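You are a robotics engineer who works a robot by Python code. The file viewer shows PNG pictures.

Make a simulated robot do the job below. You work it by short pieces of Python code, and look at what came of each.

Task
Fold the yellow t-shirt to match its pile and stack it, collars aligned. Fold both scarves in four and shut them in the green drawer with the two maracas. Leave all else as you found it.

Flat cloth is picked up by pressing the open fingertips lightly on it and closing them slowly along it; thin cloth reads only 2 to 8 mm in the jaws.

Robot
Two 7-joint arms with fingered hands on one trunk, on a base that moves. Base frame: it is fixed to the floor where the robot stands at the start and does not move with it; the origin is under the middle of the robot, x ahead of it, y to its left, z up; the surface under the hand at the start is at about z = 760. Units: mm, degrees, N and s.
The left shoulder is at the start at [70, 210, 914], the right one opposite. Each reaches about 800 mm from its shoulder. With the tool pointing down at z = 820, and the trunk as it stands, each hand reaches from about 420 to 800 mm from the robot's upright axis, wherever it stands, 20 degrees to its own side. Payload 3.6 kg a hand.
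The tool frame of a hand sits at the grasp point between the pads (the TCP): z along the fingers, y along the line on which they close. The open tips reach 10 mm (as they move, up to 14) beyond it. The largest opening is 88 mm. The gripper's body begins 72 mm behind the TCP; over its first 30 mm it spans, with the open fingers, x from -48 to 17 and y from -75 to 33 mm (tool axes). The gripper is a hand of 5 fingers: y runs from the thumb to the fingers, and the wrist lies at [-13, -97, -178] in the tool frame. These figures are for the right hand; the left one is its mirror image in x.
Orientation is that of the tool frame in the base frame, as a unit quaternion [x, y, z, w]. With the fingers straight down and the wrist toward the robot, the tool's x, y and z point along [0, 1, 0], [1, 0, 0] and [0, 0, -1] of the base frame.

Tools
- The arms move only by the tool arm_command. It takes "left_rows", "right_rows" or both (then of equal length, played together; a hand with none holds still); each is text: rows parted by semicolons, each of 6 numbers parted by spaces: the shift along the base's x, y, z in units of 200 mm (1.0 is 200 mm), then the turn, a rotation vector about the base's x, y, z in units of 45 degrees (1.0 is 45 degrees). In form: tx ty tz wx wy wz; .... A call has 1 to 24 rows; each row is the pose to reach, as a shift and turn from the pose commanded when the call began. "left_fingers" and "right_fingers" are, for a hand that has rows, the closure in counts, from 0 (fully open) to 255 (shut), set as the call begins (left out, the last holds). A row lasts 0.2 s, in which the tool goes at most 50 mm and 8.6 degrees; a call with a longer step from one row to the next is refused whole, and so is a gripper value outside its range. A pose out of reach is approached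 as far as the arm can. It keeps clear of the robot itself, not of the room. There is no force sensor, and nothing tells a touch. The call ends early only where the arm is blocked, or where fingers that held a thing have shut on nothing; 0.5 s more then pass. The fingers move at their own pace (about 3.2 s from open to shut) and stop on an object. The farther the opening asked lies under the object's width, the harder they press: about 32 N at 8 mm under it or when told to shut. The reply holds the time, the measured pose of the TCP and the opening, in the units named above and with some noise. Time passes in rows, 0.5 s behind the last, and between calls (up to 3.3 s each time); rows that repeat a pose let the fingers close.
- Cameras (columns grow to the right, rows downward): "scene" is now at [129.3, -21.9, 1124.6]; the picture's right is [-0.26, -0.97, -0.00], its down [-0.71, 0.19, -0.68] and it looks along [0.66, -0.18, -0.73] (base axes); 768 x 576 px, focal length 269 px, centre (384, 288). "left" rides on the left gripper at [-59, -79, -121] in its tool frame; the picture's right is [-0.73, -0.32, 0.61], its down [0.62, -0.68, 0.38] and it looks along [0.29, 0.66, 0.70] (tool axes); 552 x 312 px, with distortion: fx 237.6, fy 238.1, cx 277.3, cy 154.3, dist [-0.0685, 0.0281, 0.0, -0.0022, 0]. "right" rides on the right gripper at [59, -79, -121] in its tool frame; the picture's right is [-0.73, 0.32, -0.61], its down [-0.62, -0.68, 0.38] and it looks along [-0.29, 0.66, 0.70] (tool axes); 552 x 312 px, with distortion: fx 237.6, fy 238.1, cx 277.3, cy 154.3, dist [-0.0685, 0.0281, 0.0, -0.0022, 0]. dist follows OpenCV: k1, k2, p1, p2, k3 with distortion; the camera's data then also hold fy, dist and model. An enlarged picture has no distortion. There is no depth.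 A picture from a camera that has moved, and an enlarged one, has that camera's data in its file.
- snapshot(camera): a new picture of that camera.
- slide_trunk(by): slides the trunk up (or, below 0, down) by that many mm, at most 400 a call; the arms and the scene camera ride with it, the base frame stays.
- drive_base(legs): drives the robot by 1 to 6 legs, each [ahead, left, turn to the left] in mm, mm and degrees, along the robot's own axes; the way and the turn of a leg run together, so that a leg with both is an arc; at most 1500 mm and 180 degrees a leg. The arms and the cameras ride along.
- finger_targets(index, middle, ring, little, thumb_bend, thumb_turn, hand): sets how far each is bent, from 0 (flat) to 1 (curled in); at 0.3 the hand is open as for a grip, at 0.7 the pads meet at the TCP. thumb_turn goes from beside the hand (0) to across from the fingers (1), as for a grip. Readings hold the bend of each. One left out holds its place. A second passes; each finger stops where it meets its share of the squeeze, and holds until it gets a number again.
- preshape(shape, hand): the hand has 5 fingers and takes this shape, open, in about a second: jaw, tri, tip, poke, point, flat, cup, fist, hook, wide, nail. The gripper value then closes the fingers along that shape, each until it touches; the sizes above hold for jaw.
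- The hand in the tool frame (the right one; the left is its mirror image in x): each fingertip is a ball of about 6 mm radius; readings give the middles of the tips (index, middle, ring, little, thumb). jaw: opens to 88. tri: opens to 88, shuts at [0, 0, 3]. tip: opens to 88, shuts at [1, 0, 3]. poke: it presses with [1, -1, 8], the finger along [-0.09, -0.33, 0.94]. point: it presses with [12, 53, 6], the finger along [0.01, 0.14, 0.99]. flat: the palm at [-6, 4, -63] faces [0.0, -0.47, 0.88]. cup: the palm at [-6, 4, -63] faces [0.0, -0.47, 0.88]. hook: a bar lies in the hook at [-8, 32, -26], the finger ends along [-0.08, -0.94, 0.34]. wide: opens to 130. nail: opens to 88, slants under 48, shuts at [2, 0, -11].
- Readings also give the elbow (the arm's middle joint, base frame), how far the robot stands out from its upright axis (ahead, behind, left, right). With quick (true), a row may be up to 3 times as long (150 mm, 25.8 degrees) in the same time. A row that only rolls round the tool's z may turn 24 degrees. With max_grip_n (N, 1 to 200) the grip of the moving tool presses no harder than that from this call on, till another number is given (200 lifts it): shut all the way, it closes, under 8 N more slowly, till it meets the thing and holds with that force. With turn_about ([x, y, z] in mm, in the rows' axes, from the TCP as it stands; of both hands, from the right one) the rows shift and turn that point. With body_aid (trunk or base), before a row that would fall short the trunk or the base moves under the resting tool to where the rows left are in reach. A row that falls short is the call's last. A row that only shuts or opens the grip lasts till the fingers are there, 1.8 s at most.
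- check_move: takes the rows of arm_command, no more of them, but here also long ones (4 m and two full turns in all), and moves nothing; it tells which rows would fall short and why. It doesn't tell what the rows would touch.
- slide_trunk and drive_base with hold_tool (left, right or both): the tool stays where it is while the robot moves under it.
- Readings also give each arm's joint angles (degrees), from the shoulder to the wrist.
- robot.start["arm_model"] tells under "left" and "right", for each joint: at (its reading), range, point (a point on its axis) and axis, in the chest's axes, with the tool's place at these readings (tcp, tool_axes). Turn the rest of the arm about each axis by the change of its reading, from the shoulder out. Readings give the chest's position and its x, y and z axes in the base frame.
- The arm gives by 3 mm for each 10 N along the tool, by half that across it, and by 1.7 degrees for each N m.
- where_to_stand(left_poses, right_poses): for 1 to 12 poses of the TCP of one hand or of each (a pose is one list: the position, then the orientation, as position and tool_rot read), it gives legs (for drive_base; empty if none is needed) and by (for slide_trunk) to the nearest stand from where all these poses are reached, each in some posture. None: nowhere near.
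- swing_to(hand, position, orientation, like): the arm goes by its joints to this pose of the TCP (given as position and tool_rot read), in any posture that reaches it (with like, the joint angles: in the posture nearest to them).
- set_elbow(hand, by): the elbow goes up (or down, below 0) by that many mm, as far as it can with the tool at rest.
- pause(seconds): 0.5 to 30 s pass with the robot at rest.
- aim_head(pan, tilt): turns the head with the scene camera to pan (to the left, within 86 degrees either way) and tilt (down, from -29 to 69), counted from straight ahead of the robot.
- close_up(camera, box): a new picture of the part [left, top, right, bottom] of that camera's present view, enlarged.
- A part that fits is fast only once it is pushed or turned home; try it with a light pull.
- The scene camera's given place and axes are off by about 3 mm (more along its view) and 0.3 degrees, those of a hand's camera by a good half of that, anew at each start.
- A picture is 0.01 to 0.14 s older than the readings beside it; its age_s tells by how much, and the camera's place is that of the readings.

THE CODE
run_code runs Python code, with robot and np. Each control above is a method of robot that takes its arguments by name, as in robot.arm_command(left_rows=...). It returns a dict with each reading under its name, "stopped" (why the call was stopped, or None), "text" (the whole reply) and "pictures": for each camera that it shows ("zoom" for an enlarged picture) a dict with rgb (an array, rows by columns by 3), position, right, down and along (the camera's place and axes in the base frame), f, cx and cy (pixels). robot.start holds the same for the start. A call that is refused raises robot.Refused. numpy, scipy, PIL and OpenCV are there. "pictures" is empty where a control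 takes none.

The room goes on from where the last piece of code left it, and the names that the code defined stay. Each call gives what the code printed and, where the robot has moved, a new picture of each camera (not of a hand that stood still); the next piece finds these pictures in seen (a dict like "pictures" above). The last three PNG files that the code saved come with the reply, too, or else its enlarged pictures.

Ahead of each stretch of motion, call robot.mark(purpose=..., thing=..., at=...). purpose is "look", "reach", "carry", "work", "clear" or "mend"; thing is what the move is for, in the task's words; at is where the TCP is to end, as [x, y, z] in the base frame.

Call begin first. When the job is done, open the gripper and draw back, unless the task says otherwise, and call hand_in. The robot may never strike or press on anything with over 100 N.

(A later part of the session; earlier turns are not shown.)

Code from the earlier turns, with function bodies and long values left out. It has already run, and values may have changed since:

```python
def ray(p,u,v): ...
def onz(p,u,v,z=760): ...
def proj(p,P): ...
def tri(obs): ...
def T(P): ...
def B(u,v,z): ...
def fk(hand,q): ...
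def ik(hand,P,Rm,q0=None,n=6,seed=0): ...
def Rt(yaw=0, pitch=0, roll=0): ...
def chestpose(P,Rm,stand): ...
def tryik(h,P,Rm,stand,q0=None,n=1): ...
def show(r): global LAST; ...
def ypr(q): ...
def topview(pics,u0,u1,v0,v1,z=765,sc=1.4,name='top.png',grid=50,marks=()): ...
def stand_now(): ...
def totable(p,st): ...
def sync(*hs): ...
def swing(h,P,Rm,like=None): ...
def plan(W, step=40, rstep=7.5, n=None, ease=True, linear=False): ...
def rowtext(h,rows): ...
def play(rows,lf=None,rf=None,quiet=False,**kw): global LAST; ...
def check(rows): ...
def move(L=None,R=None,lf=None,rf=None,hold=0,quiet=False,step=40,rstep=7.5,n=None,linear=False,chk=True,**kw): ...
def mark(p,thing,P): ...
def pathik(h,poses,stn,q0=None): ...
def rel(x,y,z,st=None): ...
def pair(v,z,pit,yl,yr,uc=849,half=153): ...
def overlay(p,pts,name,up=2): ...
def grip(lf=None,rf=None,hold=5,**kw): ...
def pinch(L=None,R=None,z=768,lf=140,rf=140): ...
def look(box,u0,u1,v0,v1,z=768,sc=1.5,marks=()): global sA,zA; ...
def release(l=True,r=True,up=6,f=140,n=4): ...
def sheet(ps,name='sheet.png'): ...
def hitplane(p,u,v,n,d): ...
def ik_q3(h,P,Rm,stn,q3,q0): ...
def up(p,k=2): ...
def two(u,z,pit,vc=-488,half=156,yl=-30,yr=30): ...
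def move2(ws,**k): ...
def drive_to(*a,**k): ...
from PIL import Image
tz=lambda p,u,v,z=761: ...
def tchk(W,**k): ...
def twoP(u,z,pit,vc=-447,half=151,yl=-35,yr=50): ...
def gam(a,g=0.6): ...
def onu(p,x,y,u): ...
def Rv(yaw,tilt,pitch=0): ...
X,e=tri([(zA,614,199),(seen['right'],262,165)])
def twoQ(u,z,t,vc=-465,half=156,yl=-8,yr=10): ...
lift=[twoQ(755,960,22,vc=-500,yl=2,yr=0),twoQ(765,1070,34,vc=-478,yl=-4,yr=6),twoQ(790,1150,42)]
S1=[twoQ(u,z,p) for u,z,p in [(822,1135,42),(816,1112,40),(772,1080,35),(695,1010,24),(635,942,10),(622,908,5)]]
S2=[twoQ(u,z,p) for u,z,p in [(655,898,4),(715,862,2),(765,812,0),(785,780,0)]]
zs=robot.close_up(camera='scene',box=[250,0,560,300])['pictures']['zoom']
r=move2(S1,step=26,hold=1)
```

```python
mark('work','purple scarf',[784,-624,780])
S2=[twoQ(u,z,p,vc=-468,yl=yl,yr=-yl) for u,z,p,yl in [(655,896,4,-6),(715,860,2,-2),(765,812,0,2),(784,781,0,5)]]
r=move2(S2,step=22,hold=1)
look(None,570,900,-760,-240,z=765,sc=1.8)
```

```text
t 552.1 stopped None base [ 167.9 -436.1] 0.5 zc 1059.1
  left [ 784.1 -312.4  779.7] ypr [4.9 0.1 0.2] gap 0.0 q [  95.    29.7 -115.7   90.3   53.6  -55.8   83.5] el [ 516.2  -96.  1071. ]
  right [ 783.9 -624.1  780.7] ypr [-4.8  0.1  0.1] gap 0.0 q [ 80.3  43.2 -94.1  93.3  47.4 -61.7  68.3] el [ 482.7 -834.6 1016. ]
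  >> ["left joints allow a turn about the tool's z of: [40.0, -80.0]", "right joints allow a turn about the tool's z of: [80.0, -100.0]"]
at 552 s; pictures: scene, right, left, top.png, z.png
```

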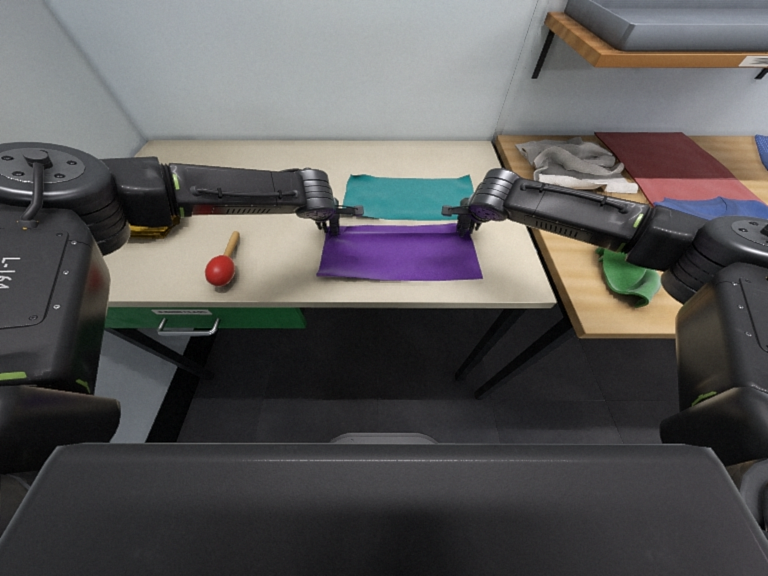

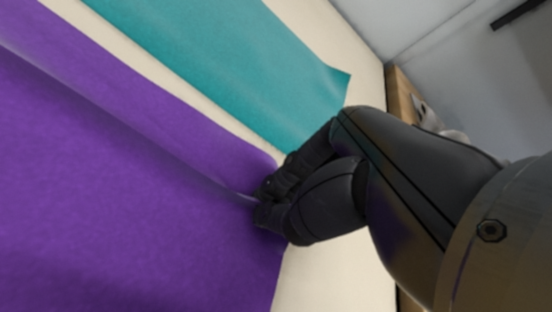

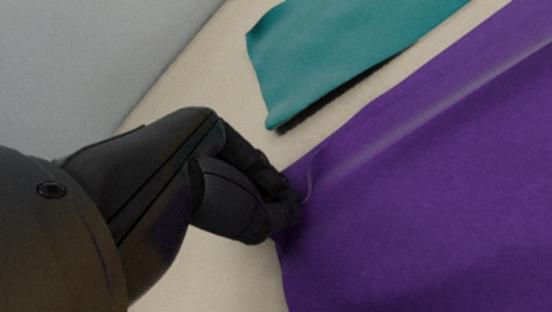

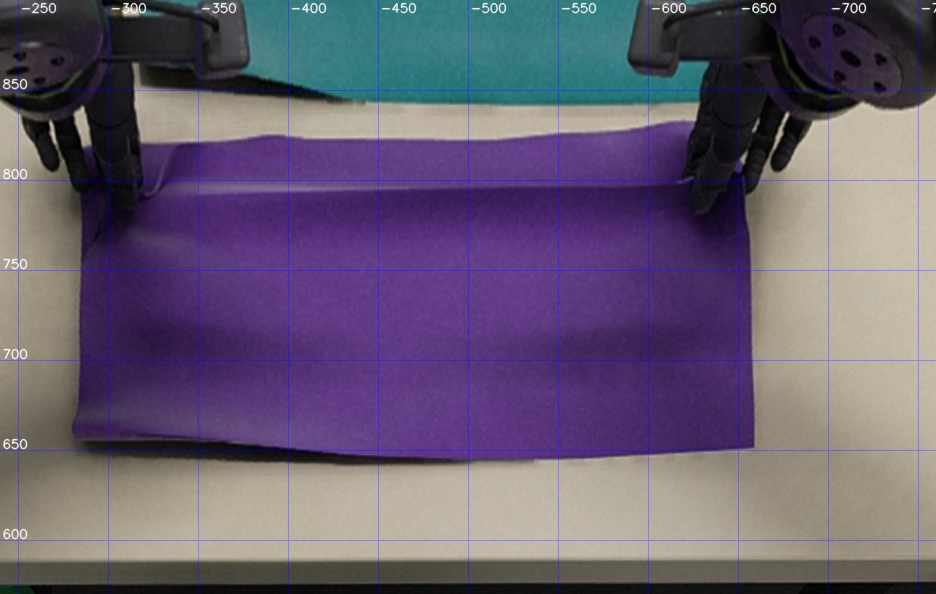

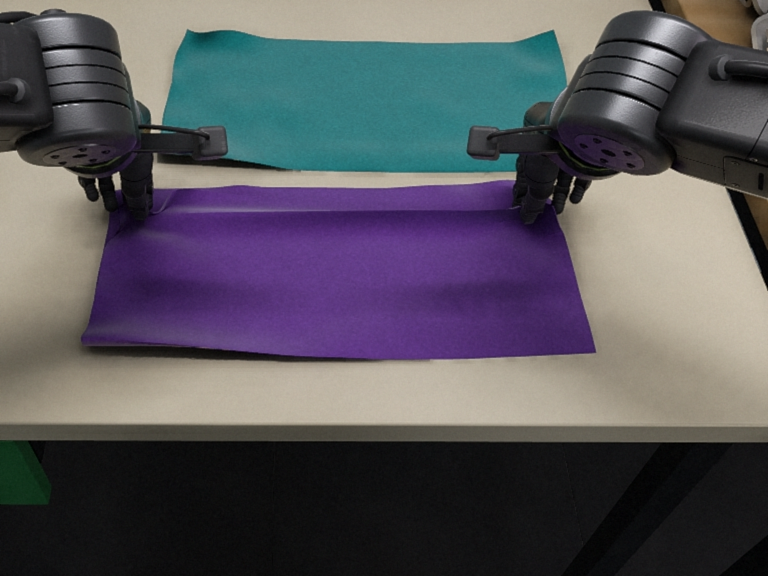

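```python
mark('clear','purple scarf',[780,-624,870])
def both(u,z,vc=-468,half=156,yl=5): return twoQ(u,z,0,vc,half,yl,-yl)
r=move2([both(786,778),both(786,782),both(786,788)],lf=160,rf=160,n=6,quiet=True)
r=move(L=[([784,-312,815],None),([740,-250,890],Rt(-10,10))],R=[([784,-624,815],None),([740,-680,890],Rt(10,10))],step=30)
look(None,570,900,-760,-240,z=765,sc=1.8)
```

```text
t 555.3 stopped None base [ 167.9 -436.1] 0.5 zc 1058.7
  left [ 740.5 -251.   889.2] ypr [-10.2  10.    0.4] gap 33.2 q [ 108.6   53.1 -114.9  113.3   52.1  -49.8   67.7] el [ 434.1    4.  1113. ]
  right [ 740.  -679.8  889.3] ypr [10. 10.  0.] gap 30.9 q [ 88.7  65.  -90.2 112.8  54.8 -53.9  49.9] el [ 399.1 -912.3 1055. ]
  >> ["left joints allow a turn about the tool's z of: [30.0, -110.0]", "right joints allow a turn about the tool's z of: [110.0, -100.0]"]
at 555 s; pictures: scene, right, left, top.png, z.png
```

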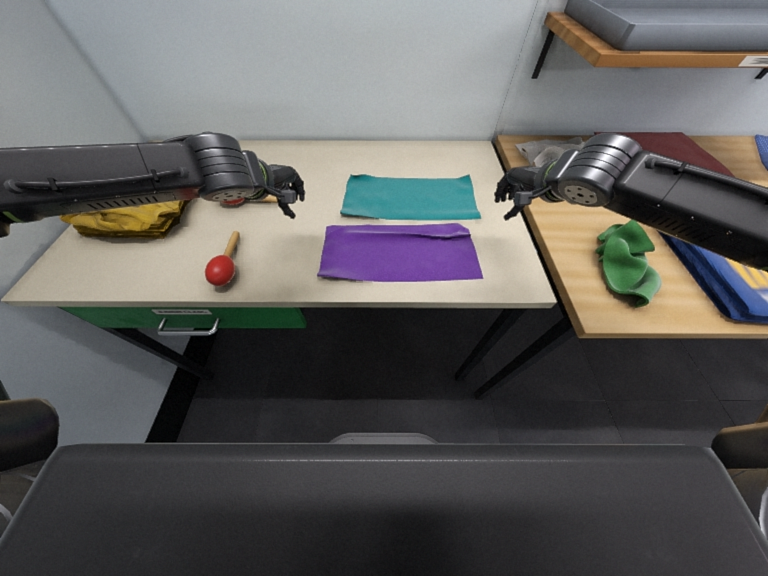

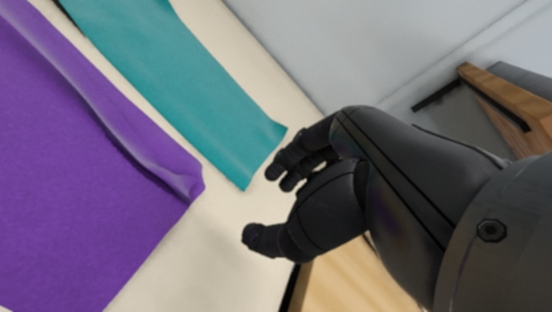

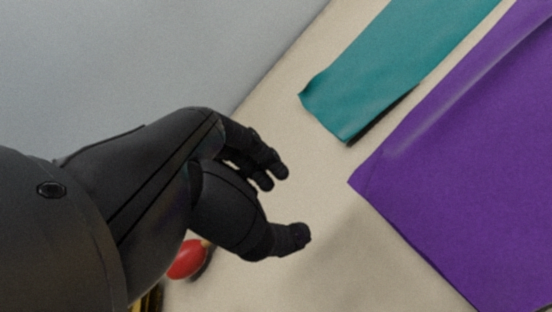

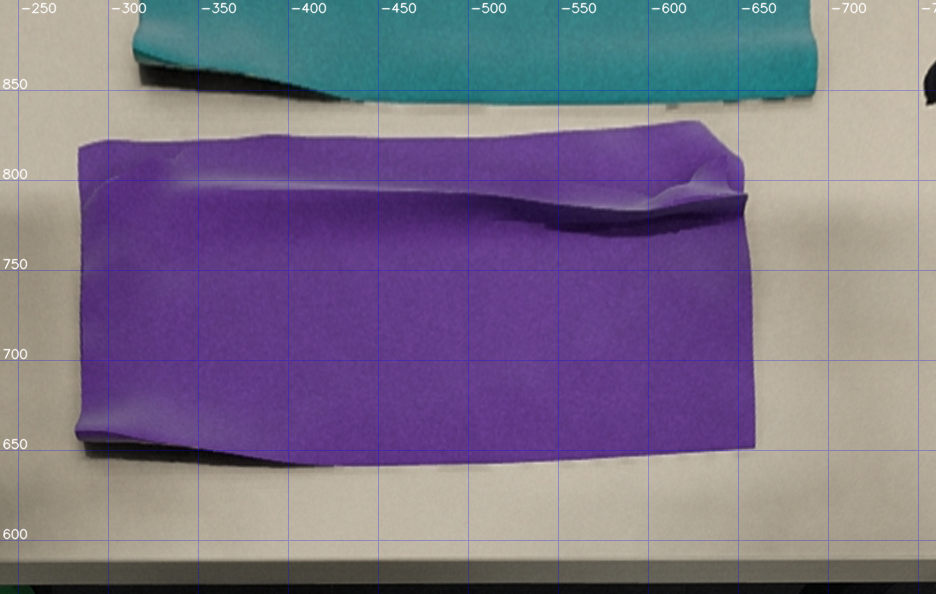

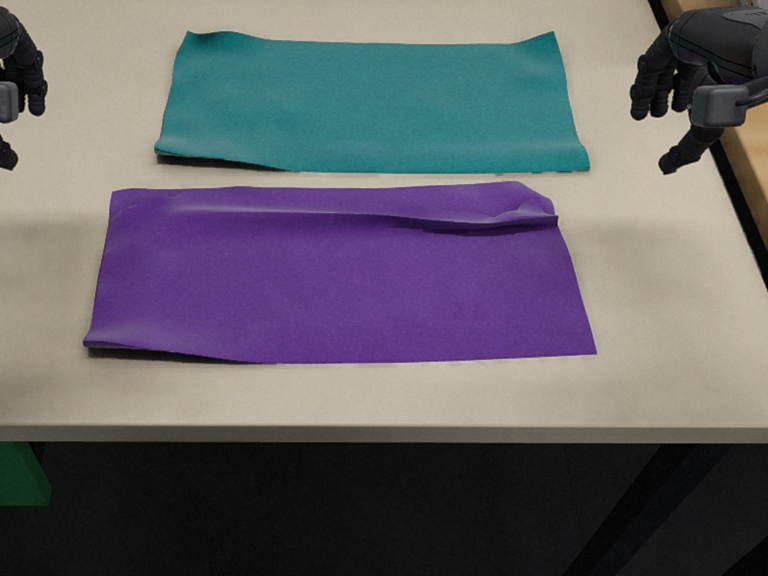

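```python
z1=robot.close_up(camera='scene',box=[405,212,485,252])['pictures']['zoom']
Image.fromarray(gam(z1['rgb'],0.7)).save('z1.png')
zr=robot.close_up(camera='right',box=[60,90,240,230])['pictures']['zoom']
Image.fromarray(gam(zr['rgb'],0.7)).resize((1104,624),Image.LANCZOS).save('zr.png')
zl=robot.close_up(camera='left',box=[330,60,480,220])['pictures']['zoom']
Image.fromarray(gam(zl['rgb'],0.6)).resize((1104,624),Image.LANCZOS).save('zl.png')
```

```text
at 555 s; pictures: z1.png, zr.png, zl.png
```

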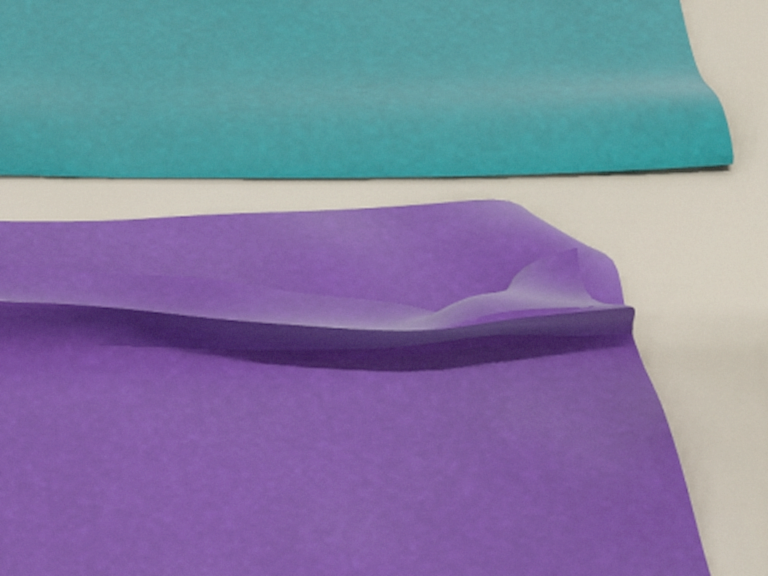

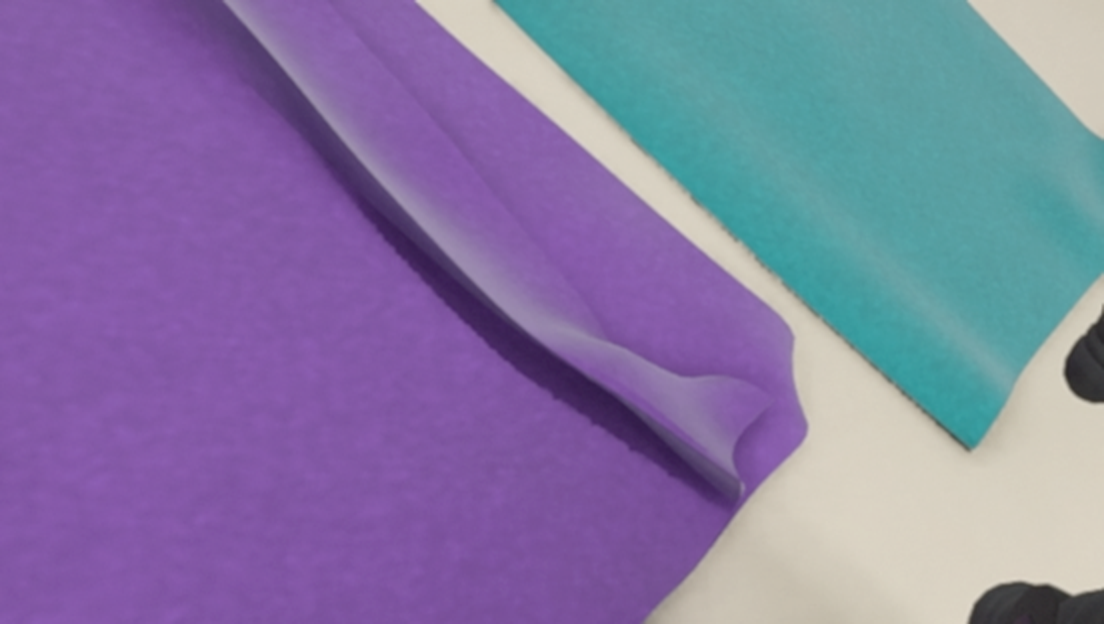

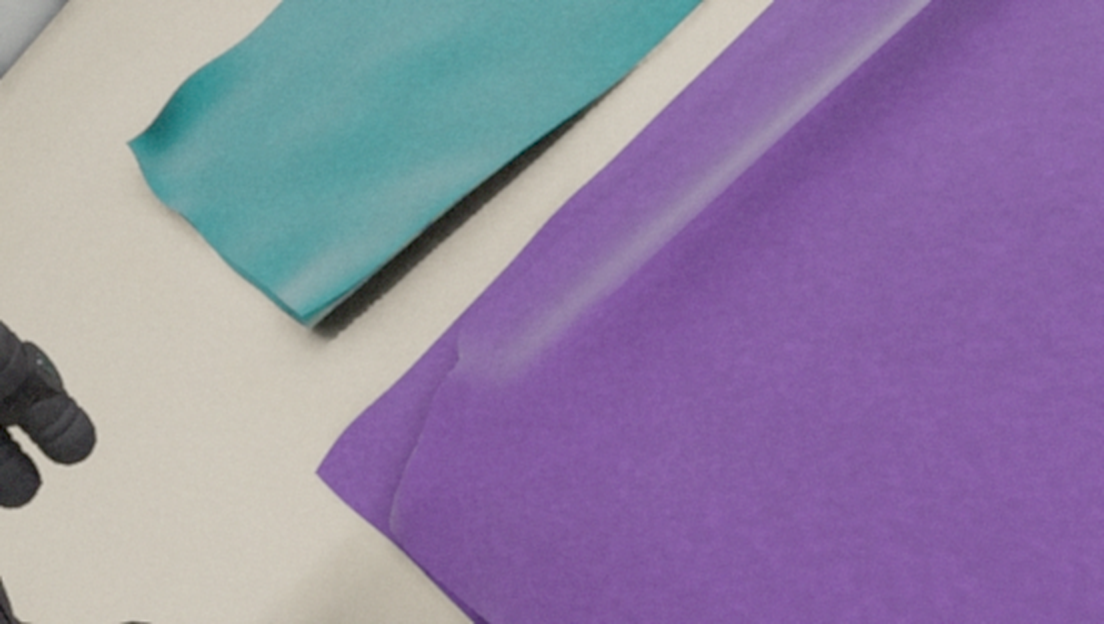

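```python
mark('work','purple scarf',[826,-612,774.5])
r=move(R=[([745,-620,820],Rt(0,4)),([755,-598,780],Rt(-5,2)),([765,-598,774.5],None)],rf=235,step=22,quiet=True)
r=move(R=[([826,-612,774.5],None)],step=14,quiet=True)
mark('clear','purple scarf',[790,-660,880])
r=move(R=[([828,-613,795],None),([780,-680,885],Rt(10,10))],step=30)
look(None,570,900,-760,-240,z=765,sc=1.8)
z1=robot.close_up(camera='scene',box=[405,212,485,252])['pictures']['zoom']
Image.fromarray(gam(z1['rgb'],0.7)).save('z1.png')
```

```text
t 561.1 stopped None base [ 167.9 -436.1] 0.5 zc 1059.1
  left [ 740.3 -250.6  889. ] ypr [-10.2  10.    0.3] gap 33.2 q [ 108.6   53.2 -115.   113.4   52.1  -49.8   67.6] el [ 434.1    4.  1113. ]
  right [ 779.9 -679.9  884.9] ypr [ 9.9  9.8 -0.1] gap 7.0 q [ 88.4  59.2 -90.4 102.6  57.1 -51.4  45.6] el [ 425.5 -894.7 1054. ]
  >> ["right joints allow a turn about the tool's z of: [110.0, -90.0]"]
at 561 s; pictures: scene, right, top.png, z.png, z1.png
```

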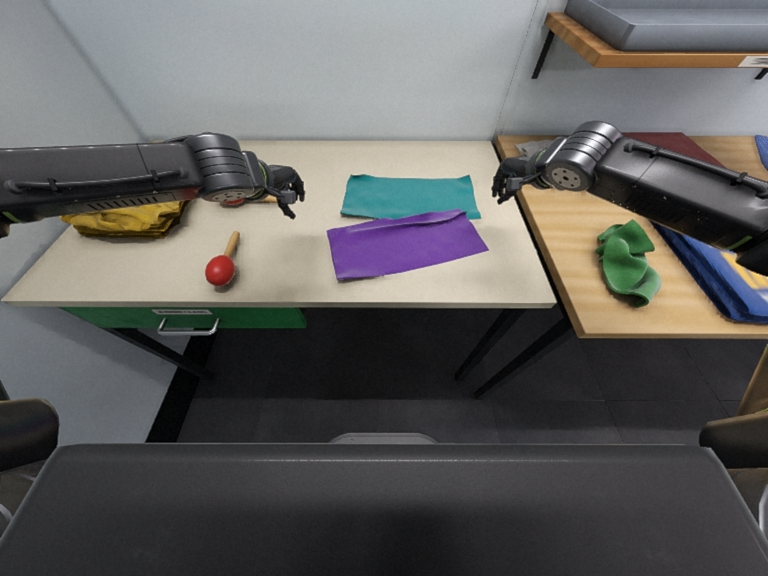

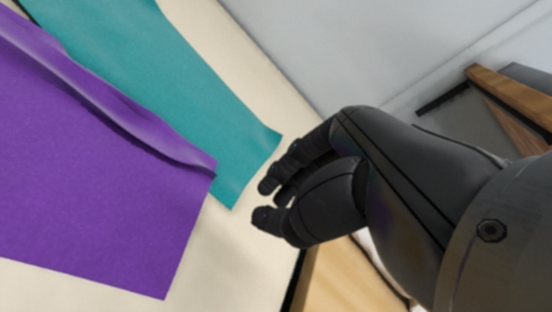

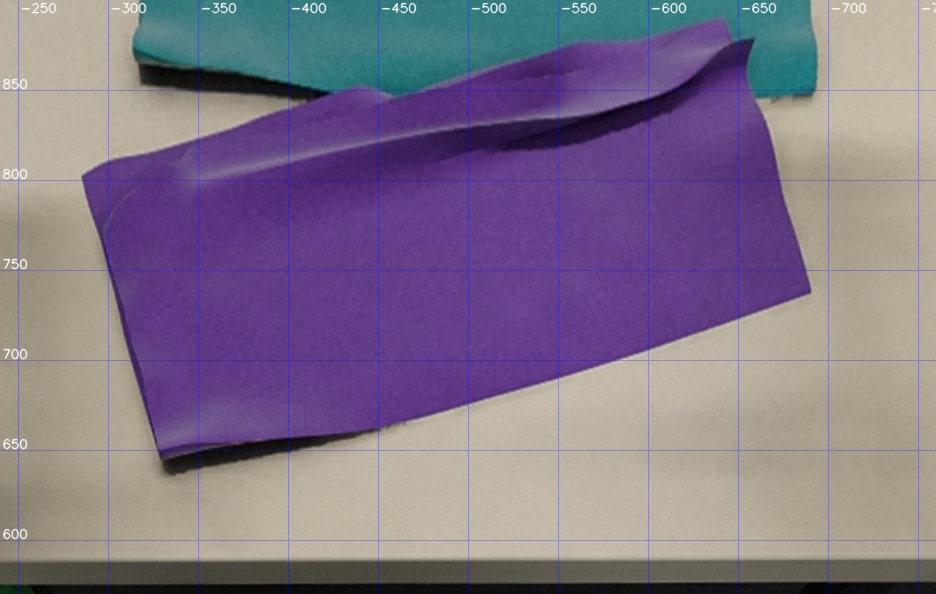

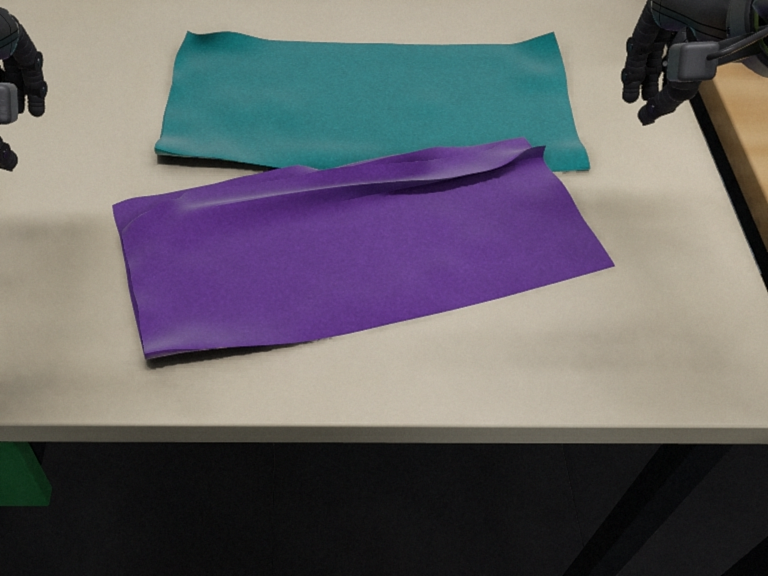

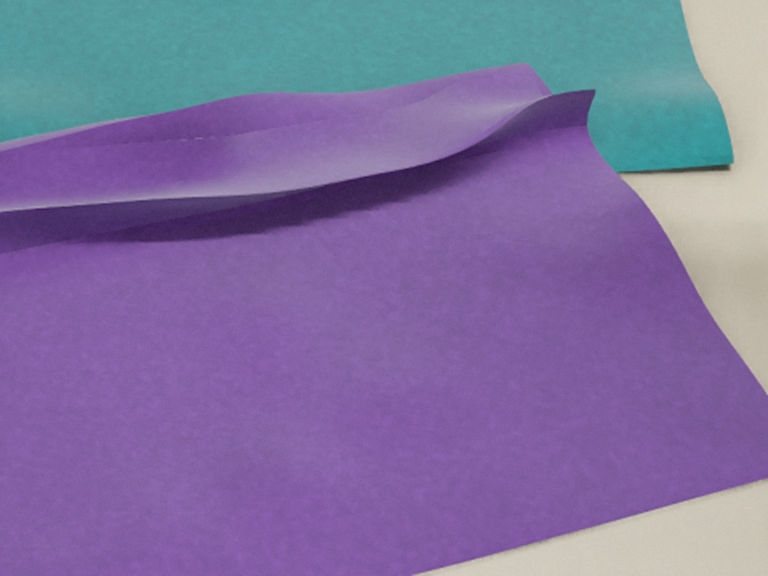

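```python
mark('mend','purple scarf',[694,-540,770])
r=move(L=[([755,-470,850],Rt(-45,14)),([768,-562,795],Rt(-60,15)),([768,-566,770],None)],R=[([770,-700,885],Rt(30,12)),([750,-735,880],Rt(50,14)),([745,-740,875],Rt(55,15))],lf=230,step=30,quiet=True)
print(r['left_position'][2])
r=move(L=[([694,-540,770],Rt(-74.5,15))],step=14)
look(None,570,900,-760,-240,z=765,sc=1.8)
```

```text
772.4
t 566.5 stopped None base [ 167.9 -436.1] 0.5 zc 1058.2
  left [ 696.2 -542.1  773.6] ypr [-74.6  15.3   0.4] gap 10.4 q [  83.3   17.5 -106.    83.7  101.2  -19.9  -19.6] el [ 535.5 -159.2 1015. ]
  right [ 744.6 -740.7  875.1] ypr [55.  15.3  0.2] gap 7.0 q [ 76.9  67.3 -78.5  84.1 124.4 -50.7 -53.2] el [ 385.2 -918.1 1031. ]
  >> ["left joints allow a turn about the tool's z of: [70.0, 0.0]"]
at 567 s; pictures: scene, right, left, top.png, z.png
```

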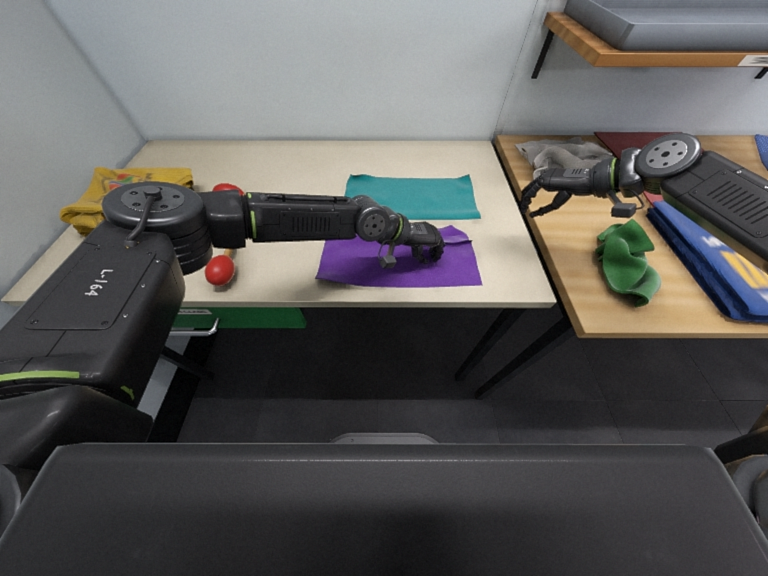

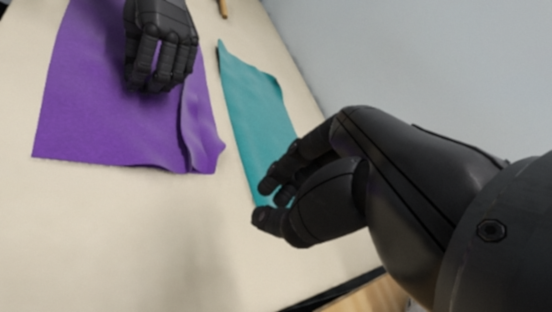

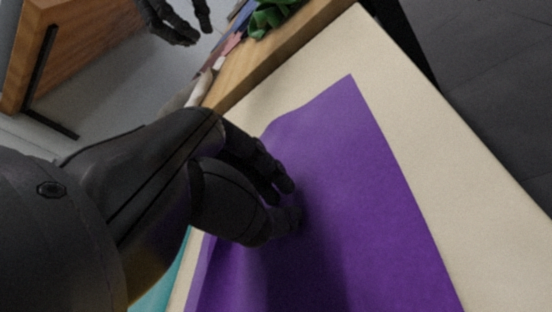

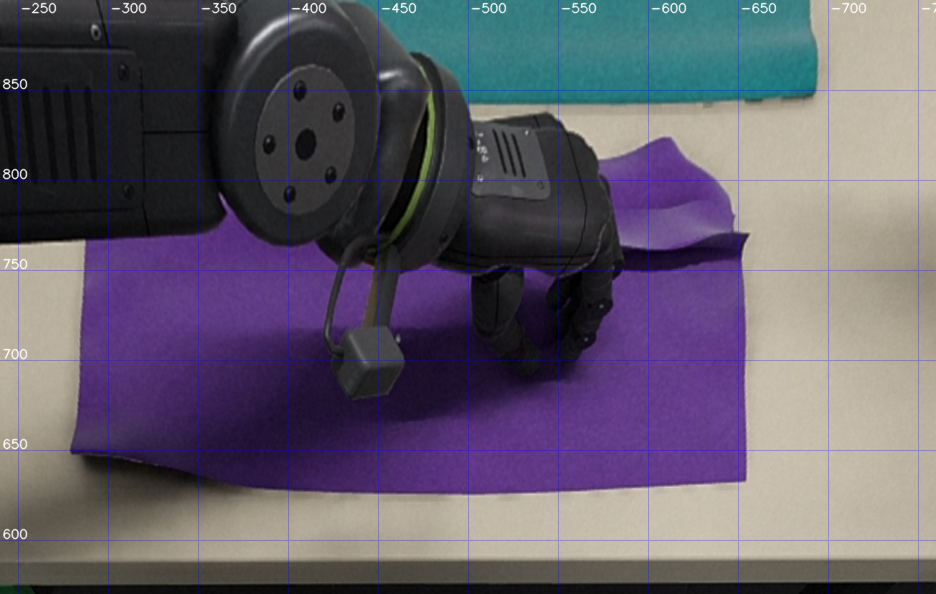

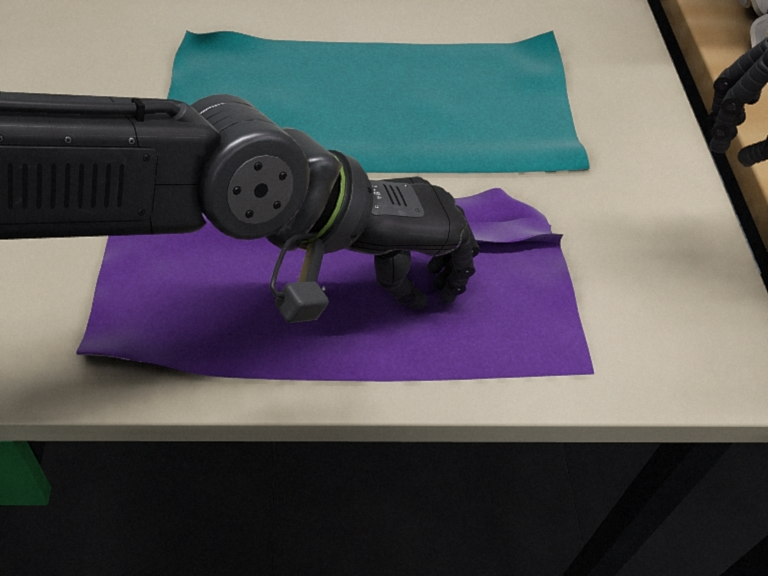

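```python
mark('work','purple scarf',[818,-618,774.5])
r=move(R=[([738,-650,815],Rt(58,12)),([735,-622,782],Rt(60,10)),([745,-620,775.5],None)],step=25,quiet=True)
r=move(R=[([780,-619,775],None),([818,-618,774],None)],step=14,quiet=True)
r=move(R=[([820,-620,795],None),([790,-700,870],Rt(55,12))],step=30)
look(None,570,900,-760,-240,z=765,sc=1.8)
zr=robot.close_up(camera='right',box=[80,60,280,250])['pictures']['zoom']
Image.fromarray(gam(zr['rgb'],0.7)).resize((1104,624),Image.LANCZOS).save('zr.png')
```

```text
t 573.1 stopped None base [ 167.9 -436.1] 0.5 zc 1058.6
  left [ 695.  -541.7  772.4] ypr [-74.6  15.3   0.1] gap 9.5 q [  83.2   17.5 -106.1   83.9  101.1  -19.8  -19.4] el [ 535.5 -159.2 1015. ]
  right [ 790.3 -700.3  869.9] ypr [55.1 11.9 -0. ] gap 7.0 q [ 81.8  55.6 -83.2  74.7 119.9 -51.3 -48.7] el [ 437.9 -883.1 1034. ]
  >> ["right joints allow a turn about the tool's z of: [160.0, -40.0]"]
at 573 s; pictures: scene, right, top.png, z.png, zr.png
```

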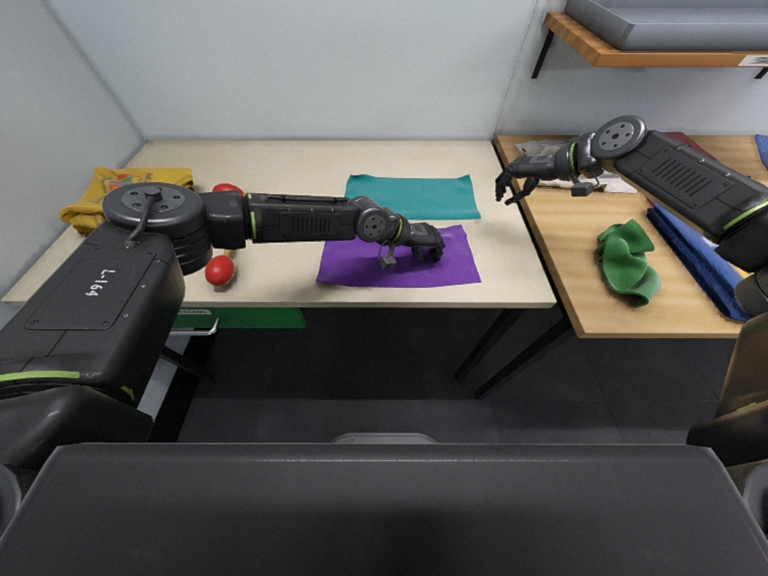

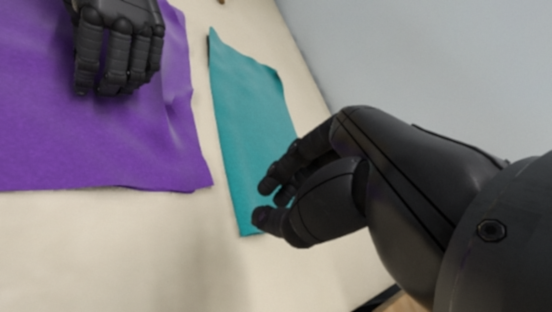

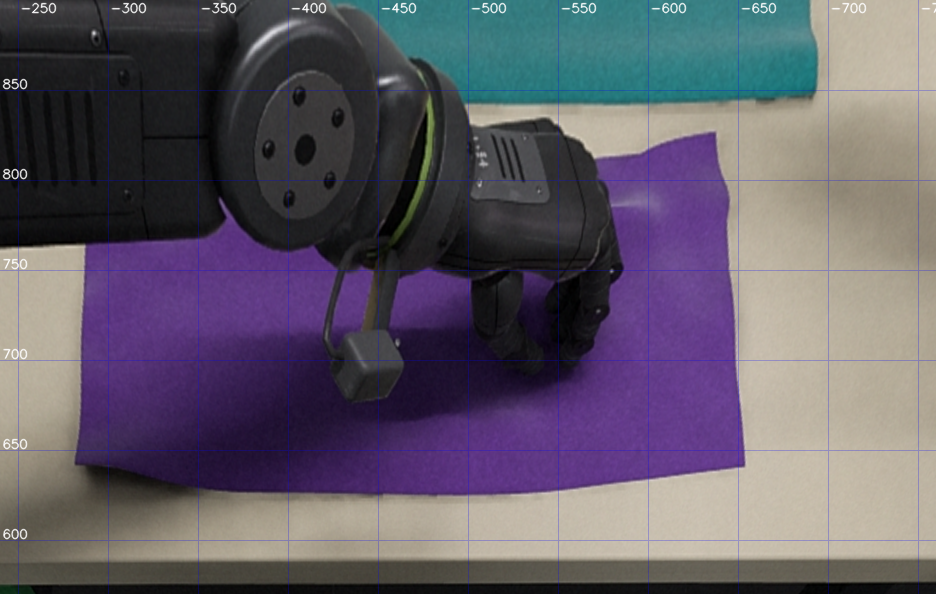

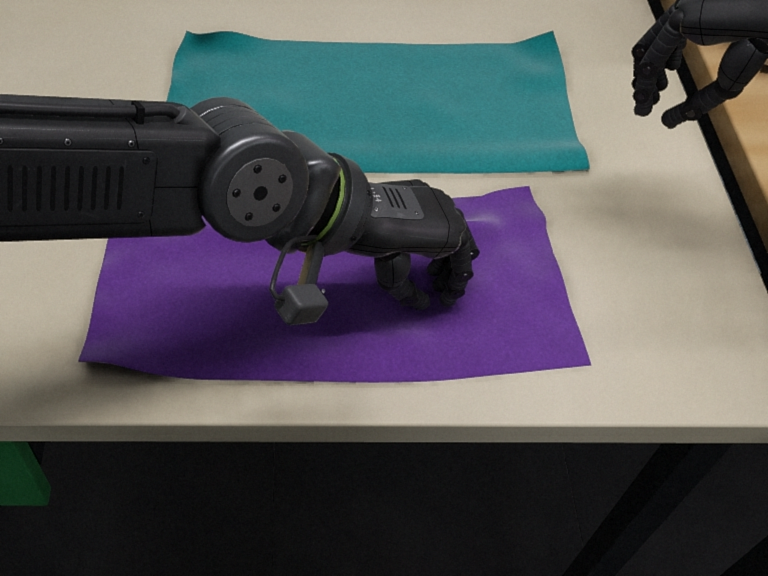

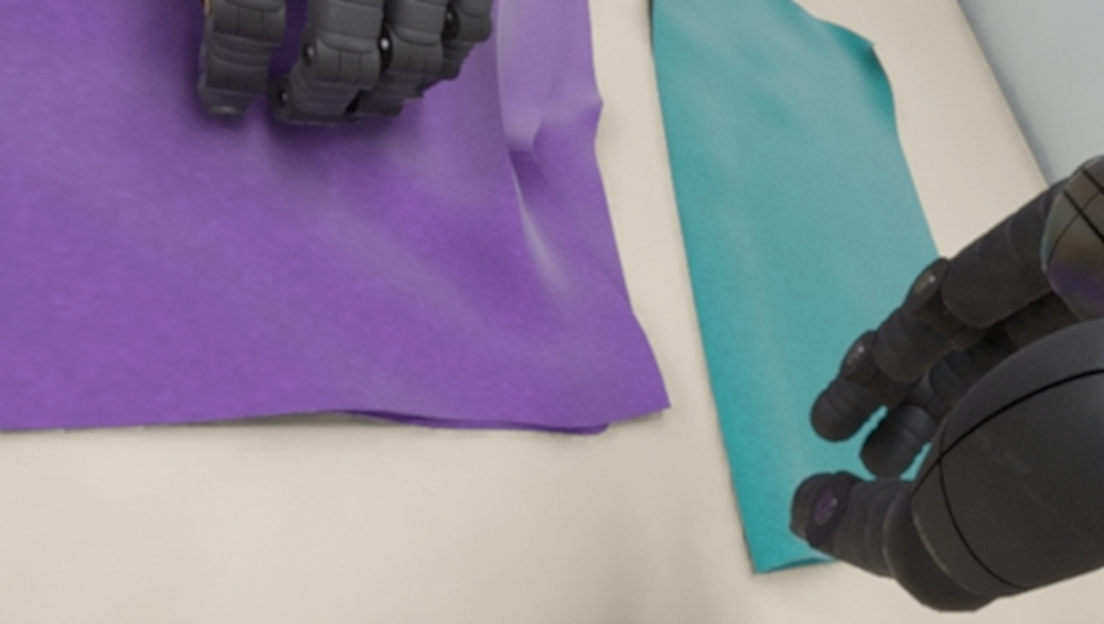

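```python
mark('clear','purple scarf',[690,-215,910])
r=move(L=[([694,-538,800],None),([692,-420,880],Rt(-50,26)),([690,-215,915],Rt(-8,45))],R=[([785,-700,880],None),([730,-690,920],Rt(45,18)),([680,-670,950],Rt(35,22))],lf=110,rf=140,step=38)
look(None,570,900,-760,-240,z=765,sc=1.8)
mark('reach','green drawer',[412,31,915])
r=drive_to(-110,-190,0)
s=robot.snapshot(camera='scene')['pictures']['scene']
px=proj(s,[B(555,38,672)])[0];print(px)
zd=robot.close_up(camera='scene',box=[int(px[0]-60),int(px[1]-45),int(px[0]+60),int(px[1]+45)])['pictures']['zoom']
Image.fromarray(zd['rgb']).save('zd.png')
```

```text
t 576.6 stopped None base [ 167.9 -436.1] 0.5 zc 1058.8
  left [ 690.6 -215.8  914.4] ypr [-8.4 44.8  0.2] gap 50.3 q [ 54.6  74.4 -71.3 135.8 -10.6 -51.7  89. ] el [ 330.4   61.8 1003. ]
  right [ 680.4 -669.1  950.1] ypr [34.7 22.1  0.2] gap 38.4 q [ 88.8  80.3 -84.7 122.4  80.6 -35.2  13.5] el [ 323.9 -944.1 1060. ]
  >> ["left joints allow a turn about the tool's z of: [40.0, -30.0]", "right joints allow a turn about the tool's z of: [160.0, -120.0]"]
leg [-276.8  247.3] -0.5
t 579.3 stopped None base [-103.7 -186.9] -0.1 zc 1058.8
  left [416.3  29.9 914.3] ypr [-8.8 44.9  0.1] gap 50.3 q [ 54.5  74.5 -71.3 135.9 -10.7 -51.7  89. ] el [  57.7  310.  1003. ]
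  right [ 402.9 -424.1  950.3] ypr [34.3 22.1  0.2] gap 38.4 q [ 88.8  80.5 -84.7 122.4  80.8 -35.1  13.3] el [  44.2 -696.8 1060. ]
[306.4 247.5]
at 579 s; pictures: scene, right, left, top.png, z.png, zd.png
```

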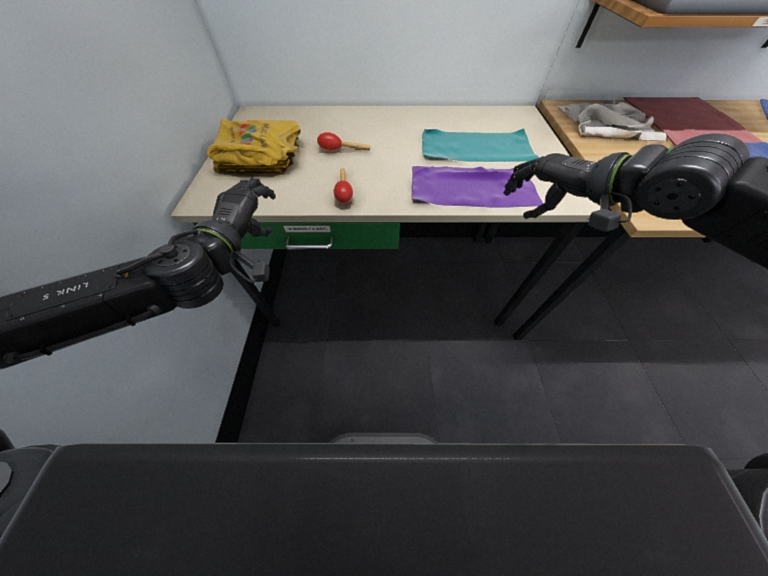

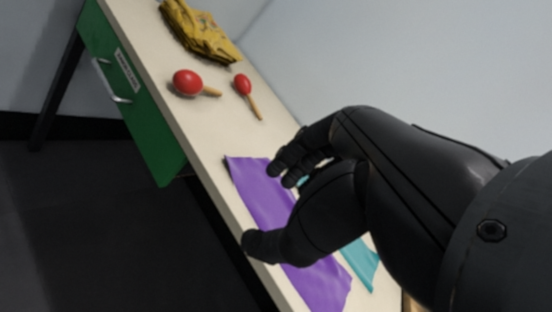

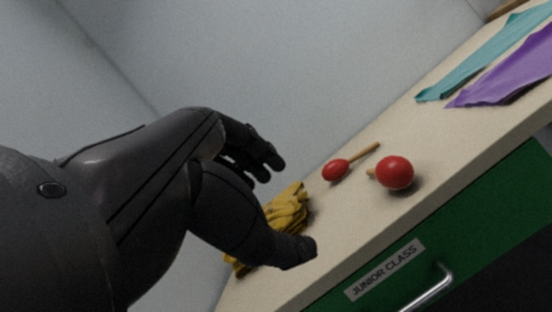

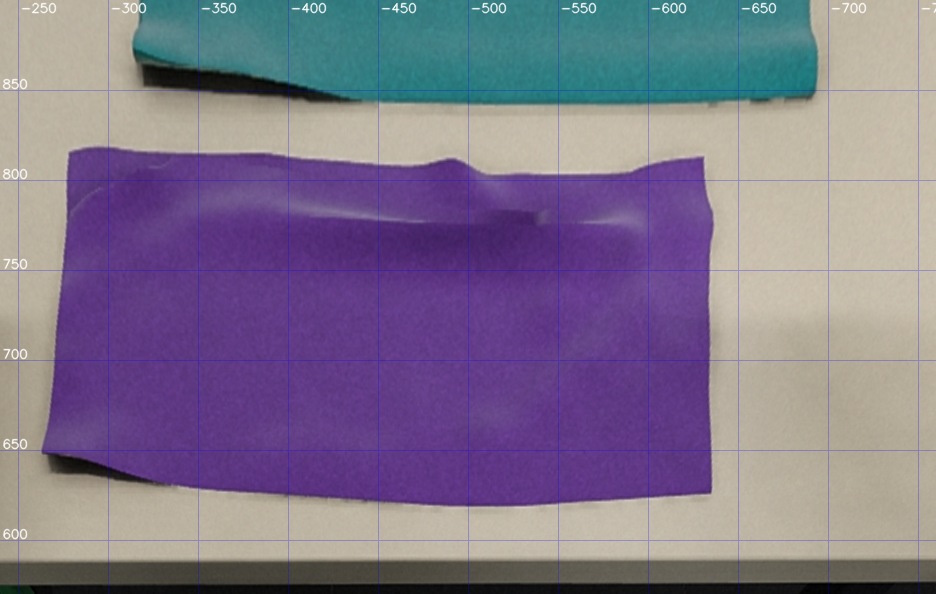

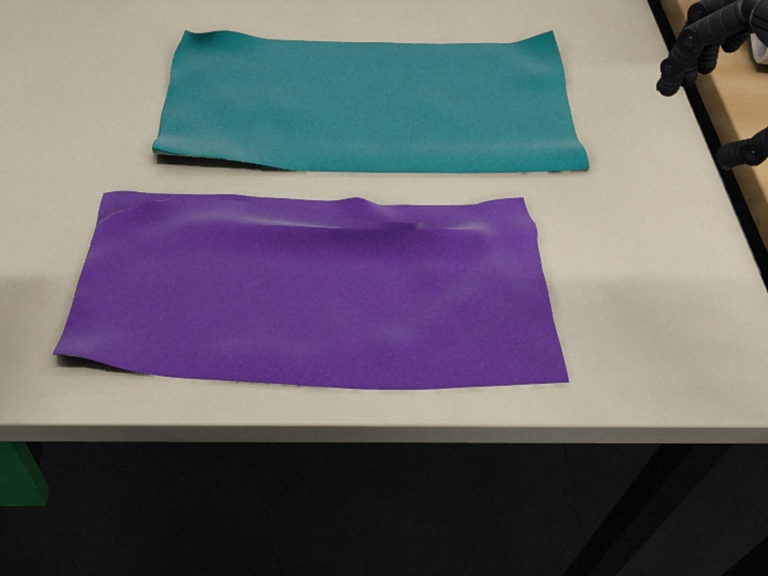

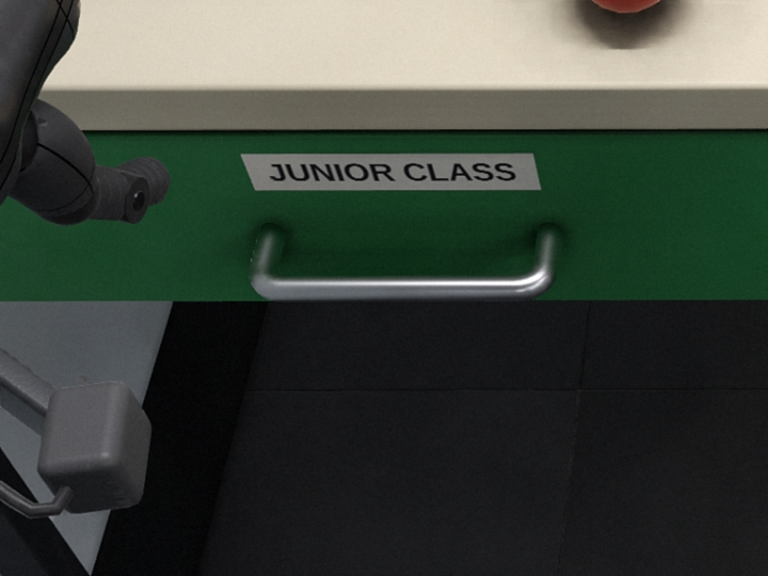

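```python
zr=robot.close_up(camera='right',box=[60,20,220,200])['pictures']['zoom']
Image.fromarray(gam(zr['rgb'],0.7)).resize((1104,624),Image.LANCZOS).save('zr.png')
zl=robot.close_up(camera='left',box=[330,200,500,312])['pictures']['zoom']
Image.fromarray(gam(zl['rgb'],0.7)).resize((1104,624),Image.LANCZOS).save('zl.png')
ze=robot.close_up(camera='scene',box=[200,190,420,270])['pictures']['zoom']
Image.fromarray(gam(ze['rgb'],0.7)).save('ze.png')
```

```text
at 579 s; pictures: zr.png, zl.png, ze.png
```

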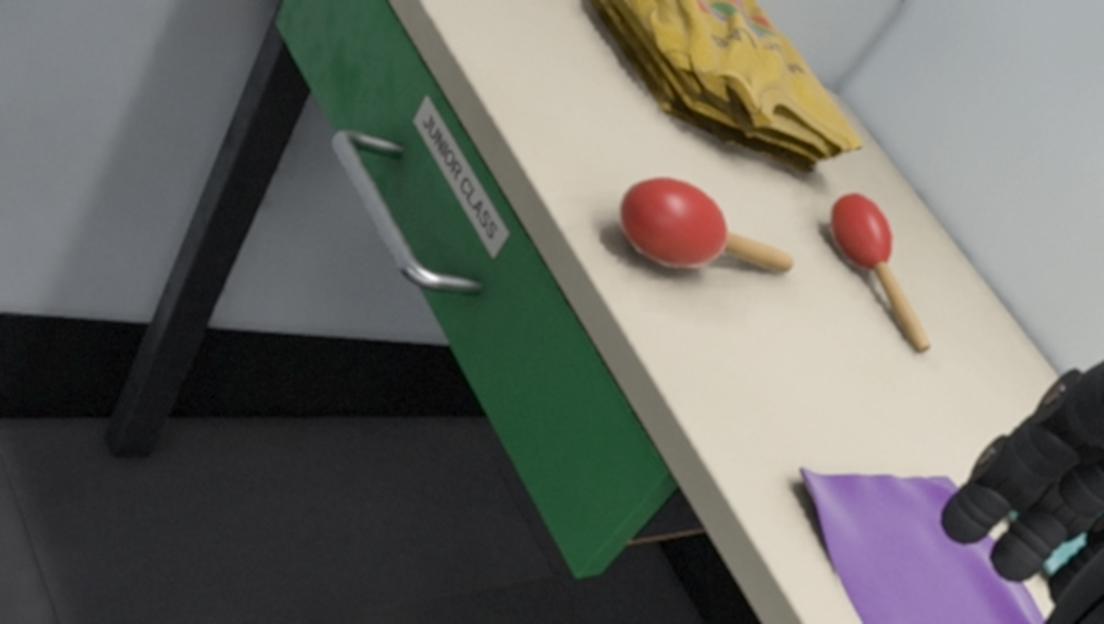

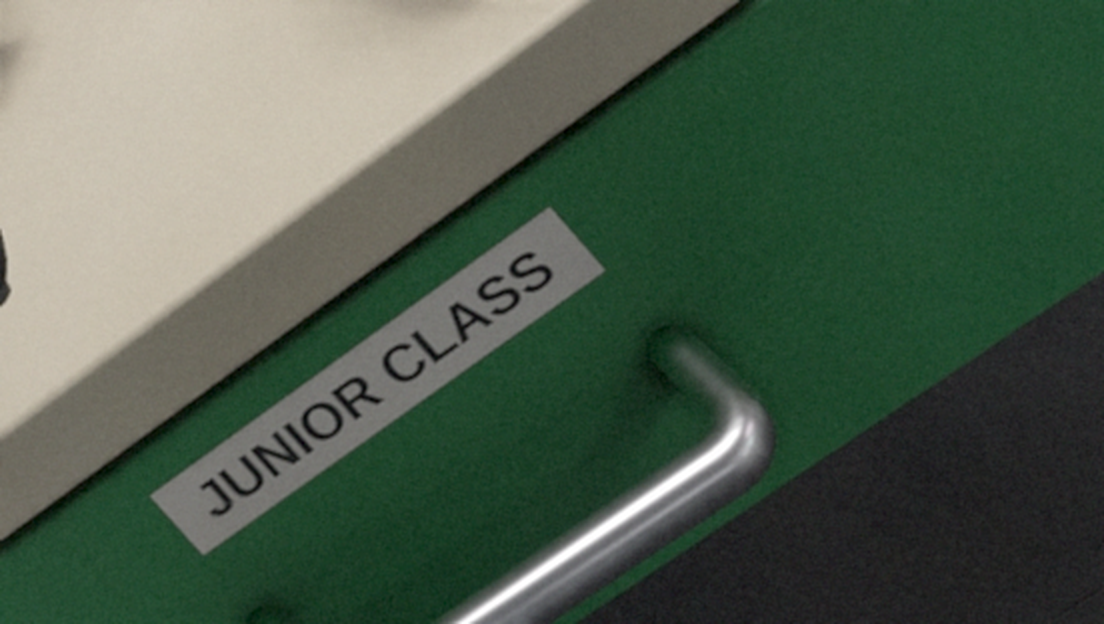

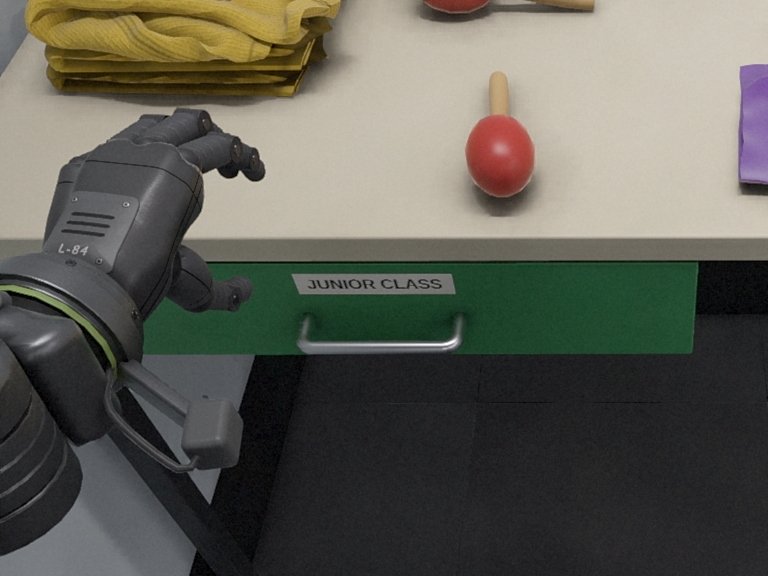

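```python
def t3(name,obs):
    X,e=tri(obs);print(name,T(X),np.round(e,1));return T(X)
t3('label TR',[(zd,534,154),(zl,551/2,207/2),(zr,510/2,234/2)])
t3('label BR',[(zd,541,190),(zl,606/2,269/2),(zr,493/2,258/2)])
t3('label BL',[(zd,255,190),(zl,204/2,555/2),(zr,413/2,123/2)])
t3('post R',[(zd,548,237),(zl,672/2,350/2),(zr,478/2,287/2)])
t3('post L',[(zd,273,237),(zr,402/2,150/2)])
t3('bend R',[(zd,538,284),(zl,745/2,445/2),(zr,418/2,276/2)])
t3('bend L',[(zd,265,284),(zr,344/2,141/2)])
t3('corner BR',[(ze,692,353),(zr,576/2,578/2)])
print(onu(ze,697,263,594),onu(ze,400,261,592),tz(ze,400,238,760))
print(onu(zr,277/2,25/2,596))
for u in [550,555,560]: print(onu(zd,400,288,u),onu(zd,400,278,u),onu(zd,400,298,u),onu(zl,580/2,565/2,u))
```

```text
label TR [588.1 -32.  720.8] [3.3 1.7 1.7]
label BR [586.8 -32.1 699.9] [3.3 1.5 2.1]
label BL [585.9  96.8 699.5] [4.  1.2 3.2]
post R [587.8 -31.  671.7] [1.5 1.1 0.5]
post L [584.   94.3 676.3] [0.6 0.6]
bend R [554.5 -28.4 672.2] [4.4 2.5 2.4]
bend L [551.6  91.2 675.5] [3.4 3.4]
corner BR [ 585.5 -233.3  630.8] [1.9 1.9]
[ 594.  -232.8  731.2] [592.    5.9 735.2] [590.6   0.4 760. ]
[596.  326.2 605.7]
[550.   29.4 679.5] [550.   27.9 686.1] [550.   30.9 672.9] [550.   20.1 672.7]
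[555.   31.4 674.1] [555.   29.9 680.7] [555.   33.  667.4] [555.   20.5 667.9]
[560.   33.5 668.7] [560.   31.9 675.3] [560.   35.  661.9] [560.   21.  663.1]
at 579 s; pictures: none, as the robot has not moved
```

```python
mark('reach','green drawer',[557,22,670.5])
Wd=[([440,26,800],Rt(-3,52)),([508,22,705],Rt(0,55)),([557,22,670.5],None)]
print(tchk({'left':Wd+[([267,22,670.5],None)]}))
r=move(L=Wd[:2],lf=150,step=36)
zl=robot.close_up(camera='left',box=[200,90,420,290])['pictures']['zoom']
Image.fromarray(gam(zl['rgb'],0.7)).resize((1104,624),Image.LANCZOS).save('zl.png')
overlay(zl,[B(552,v,674) for v in range(-25,95,10)],'ov.png',2)
```

```text
['every row is in reach']
t 581.5 stopped None base [-103.7 -186.9] -0.1 zc 1058.6
  left [507.7  21.3 704.9] ypr [-0.1 54.9  0.3] gap 37.2 q [ 37.4  42.9 -77.3  87.  -60.8 -54.1 123.1] el [118.  210.3 869. ]
  right [ 403.1 -424.7  950.1] ypr [34.3 22.1  0.3] gap 38.4 q [ 88.8  80.5 -84.6 122.5  80.8 -35.2  13.3] el [  43.3 -697.  1060. ]
  >> ["left joints allow a turn about the tool's z of: [120.0, -120.0]"]
at 582 s; pictures: scene, left, zl.png, ov.png
```

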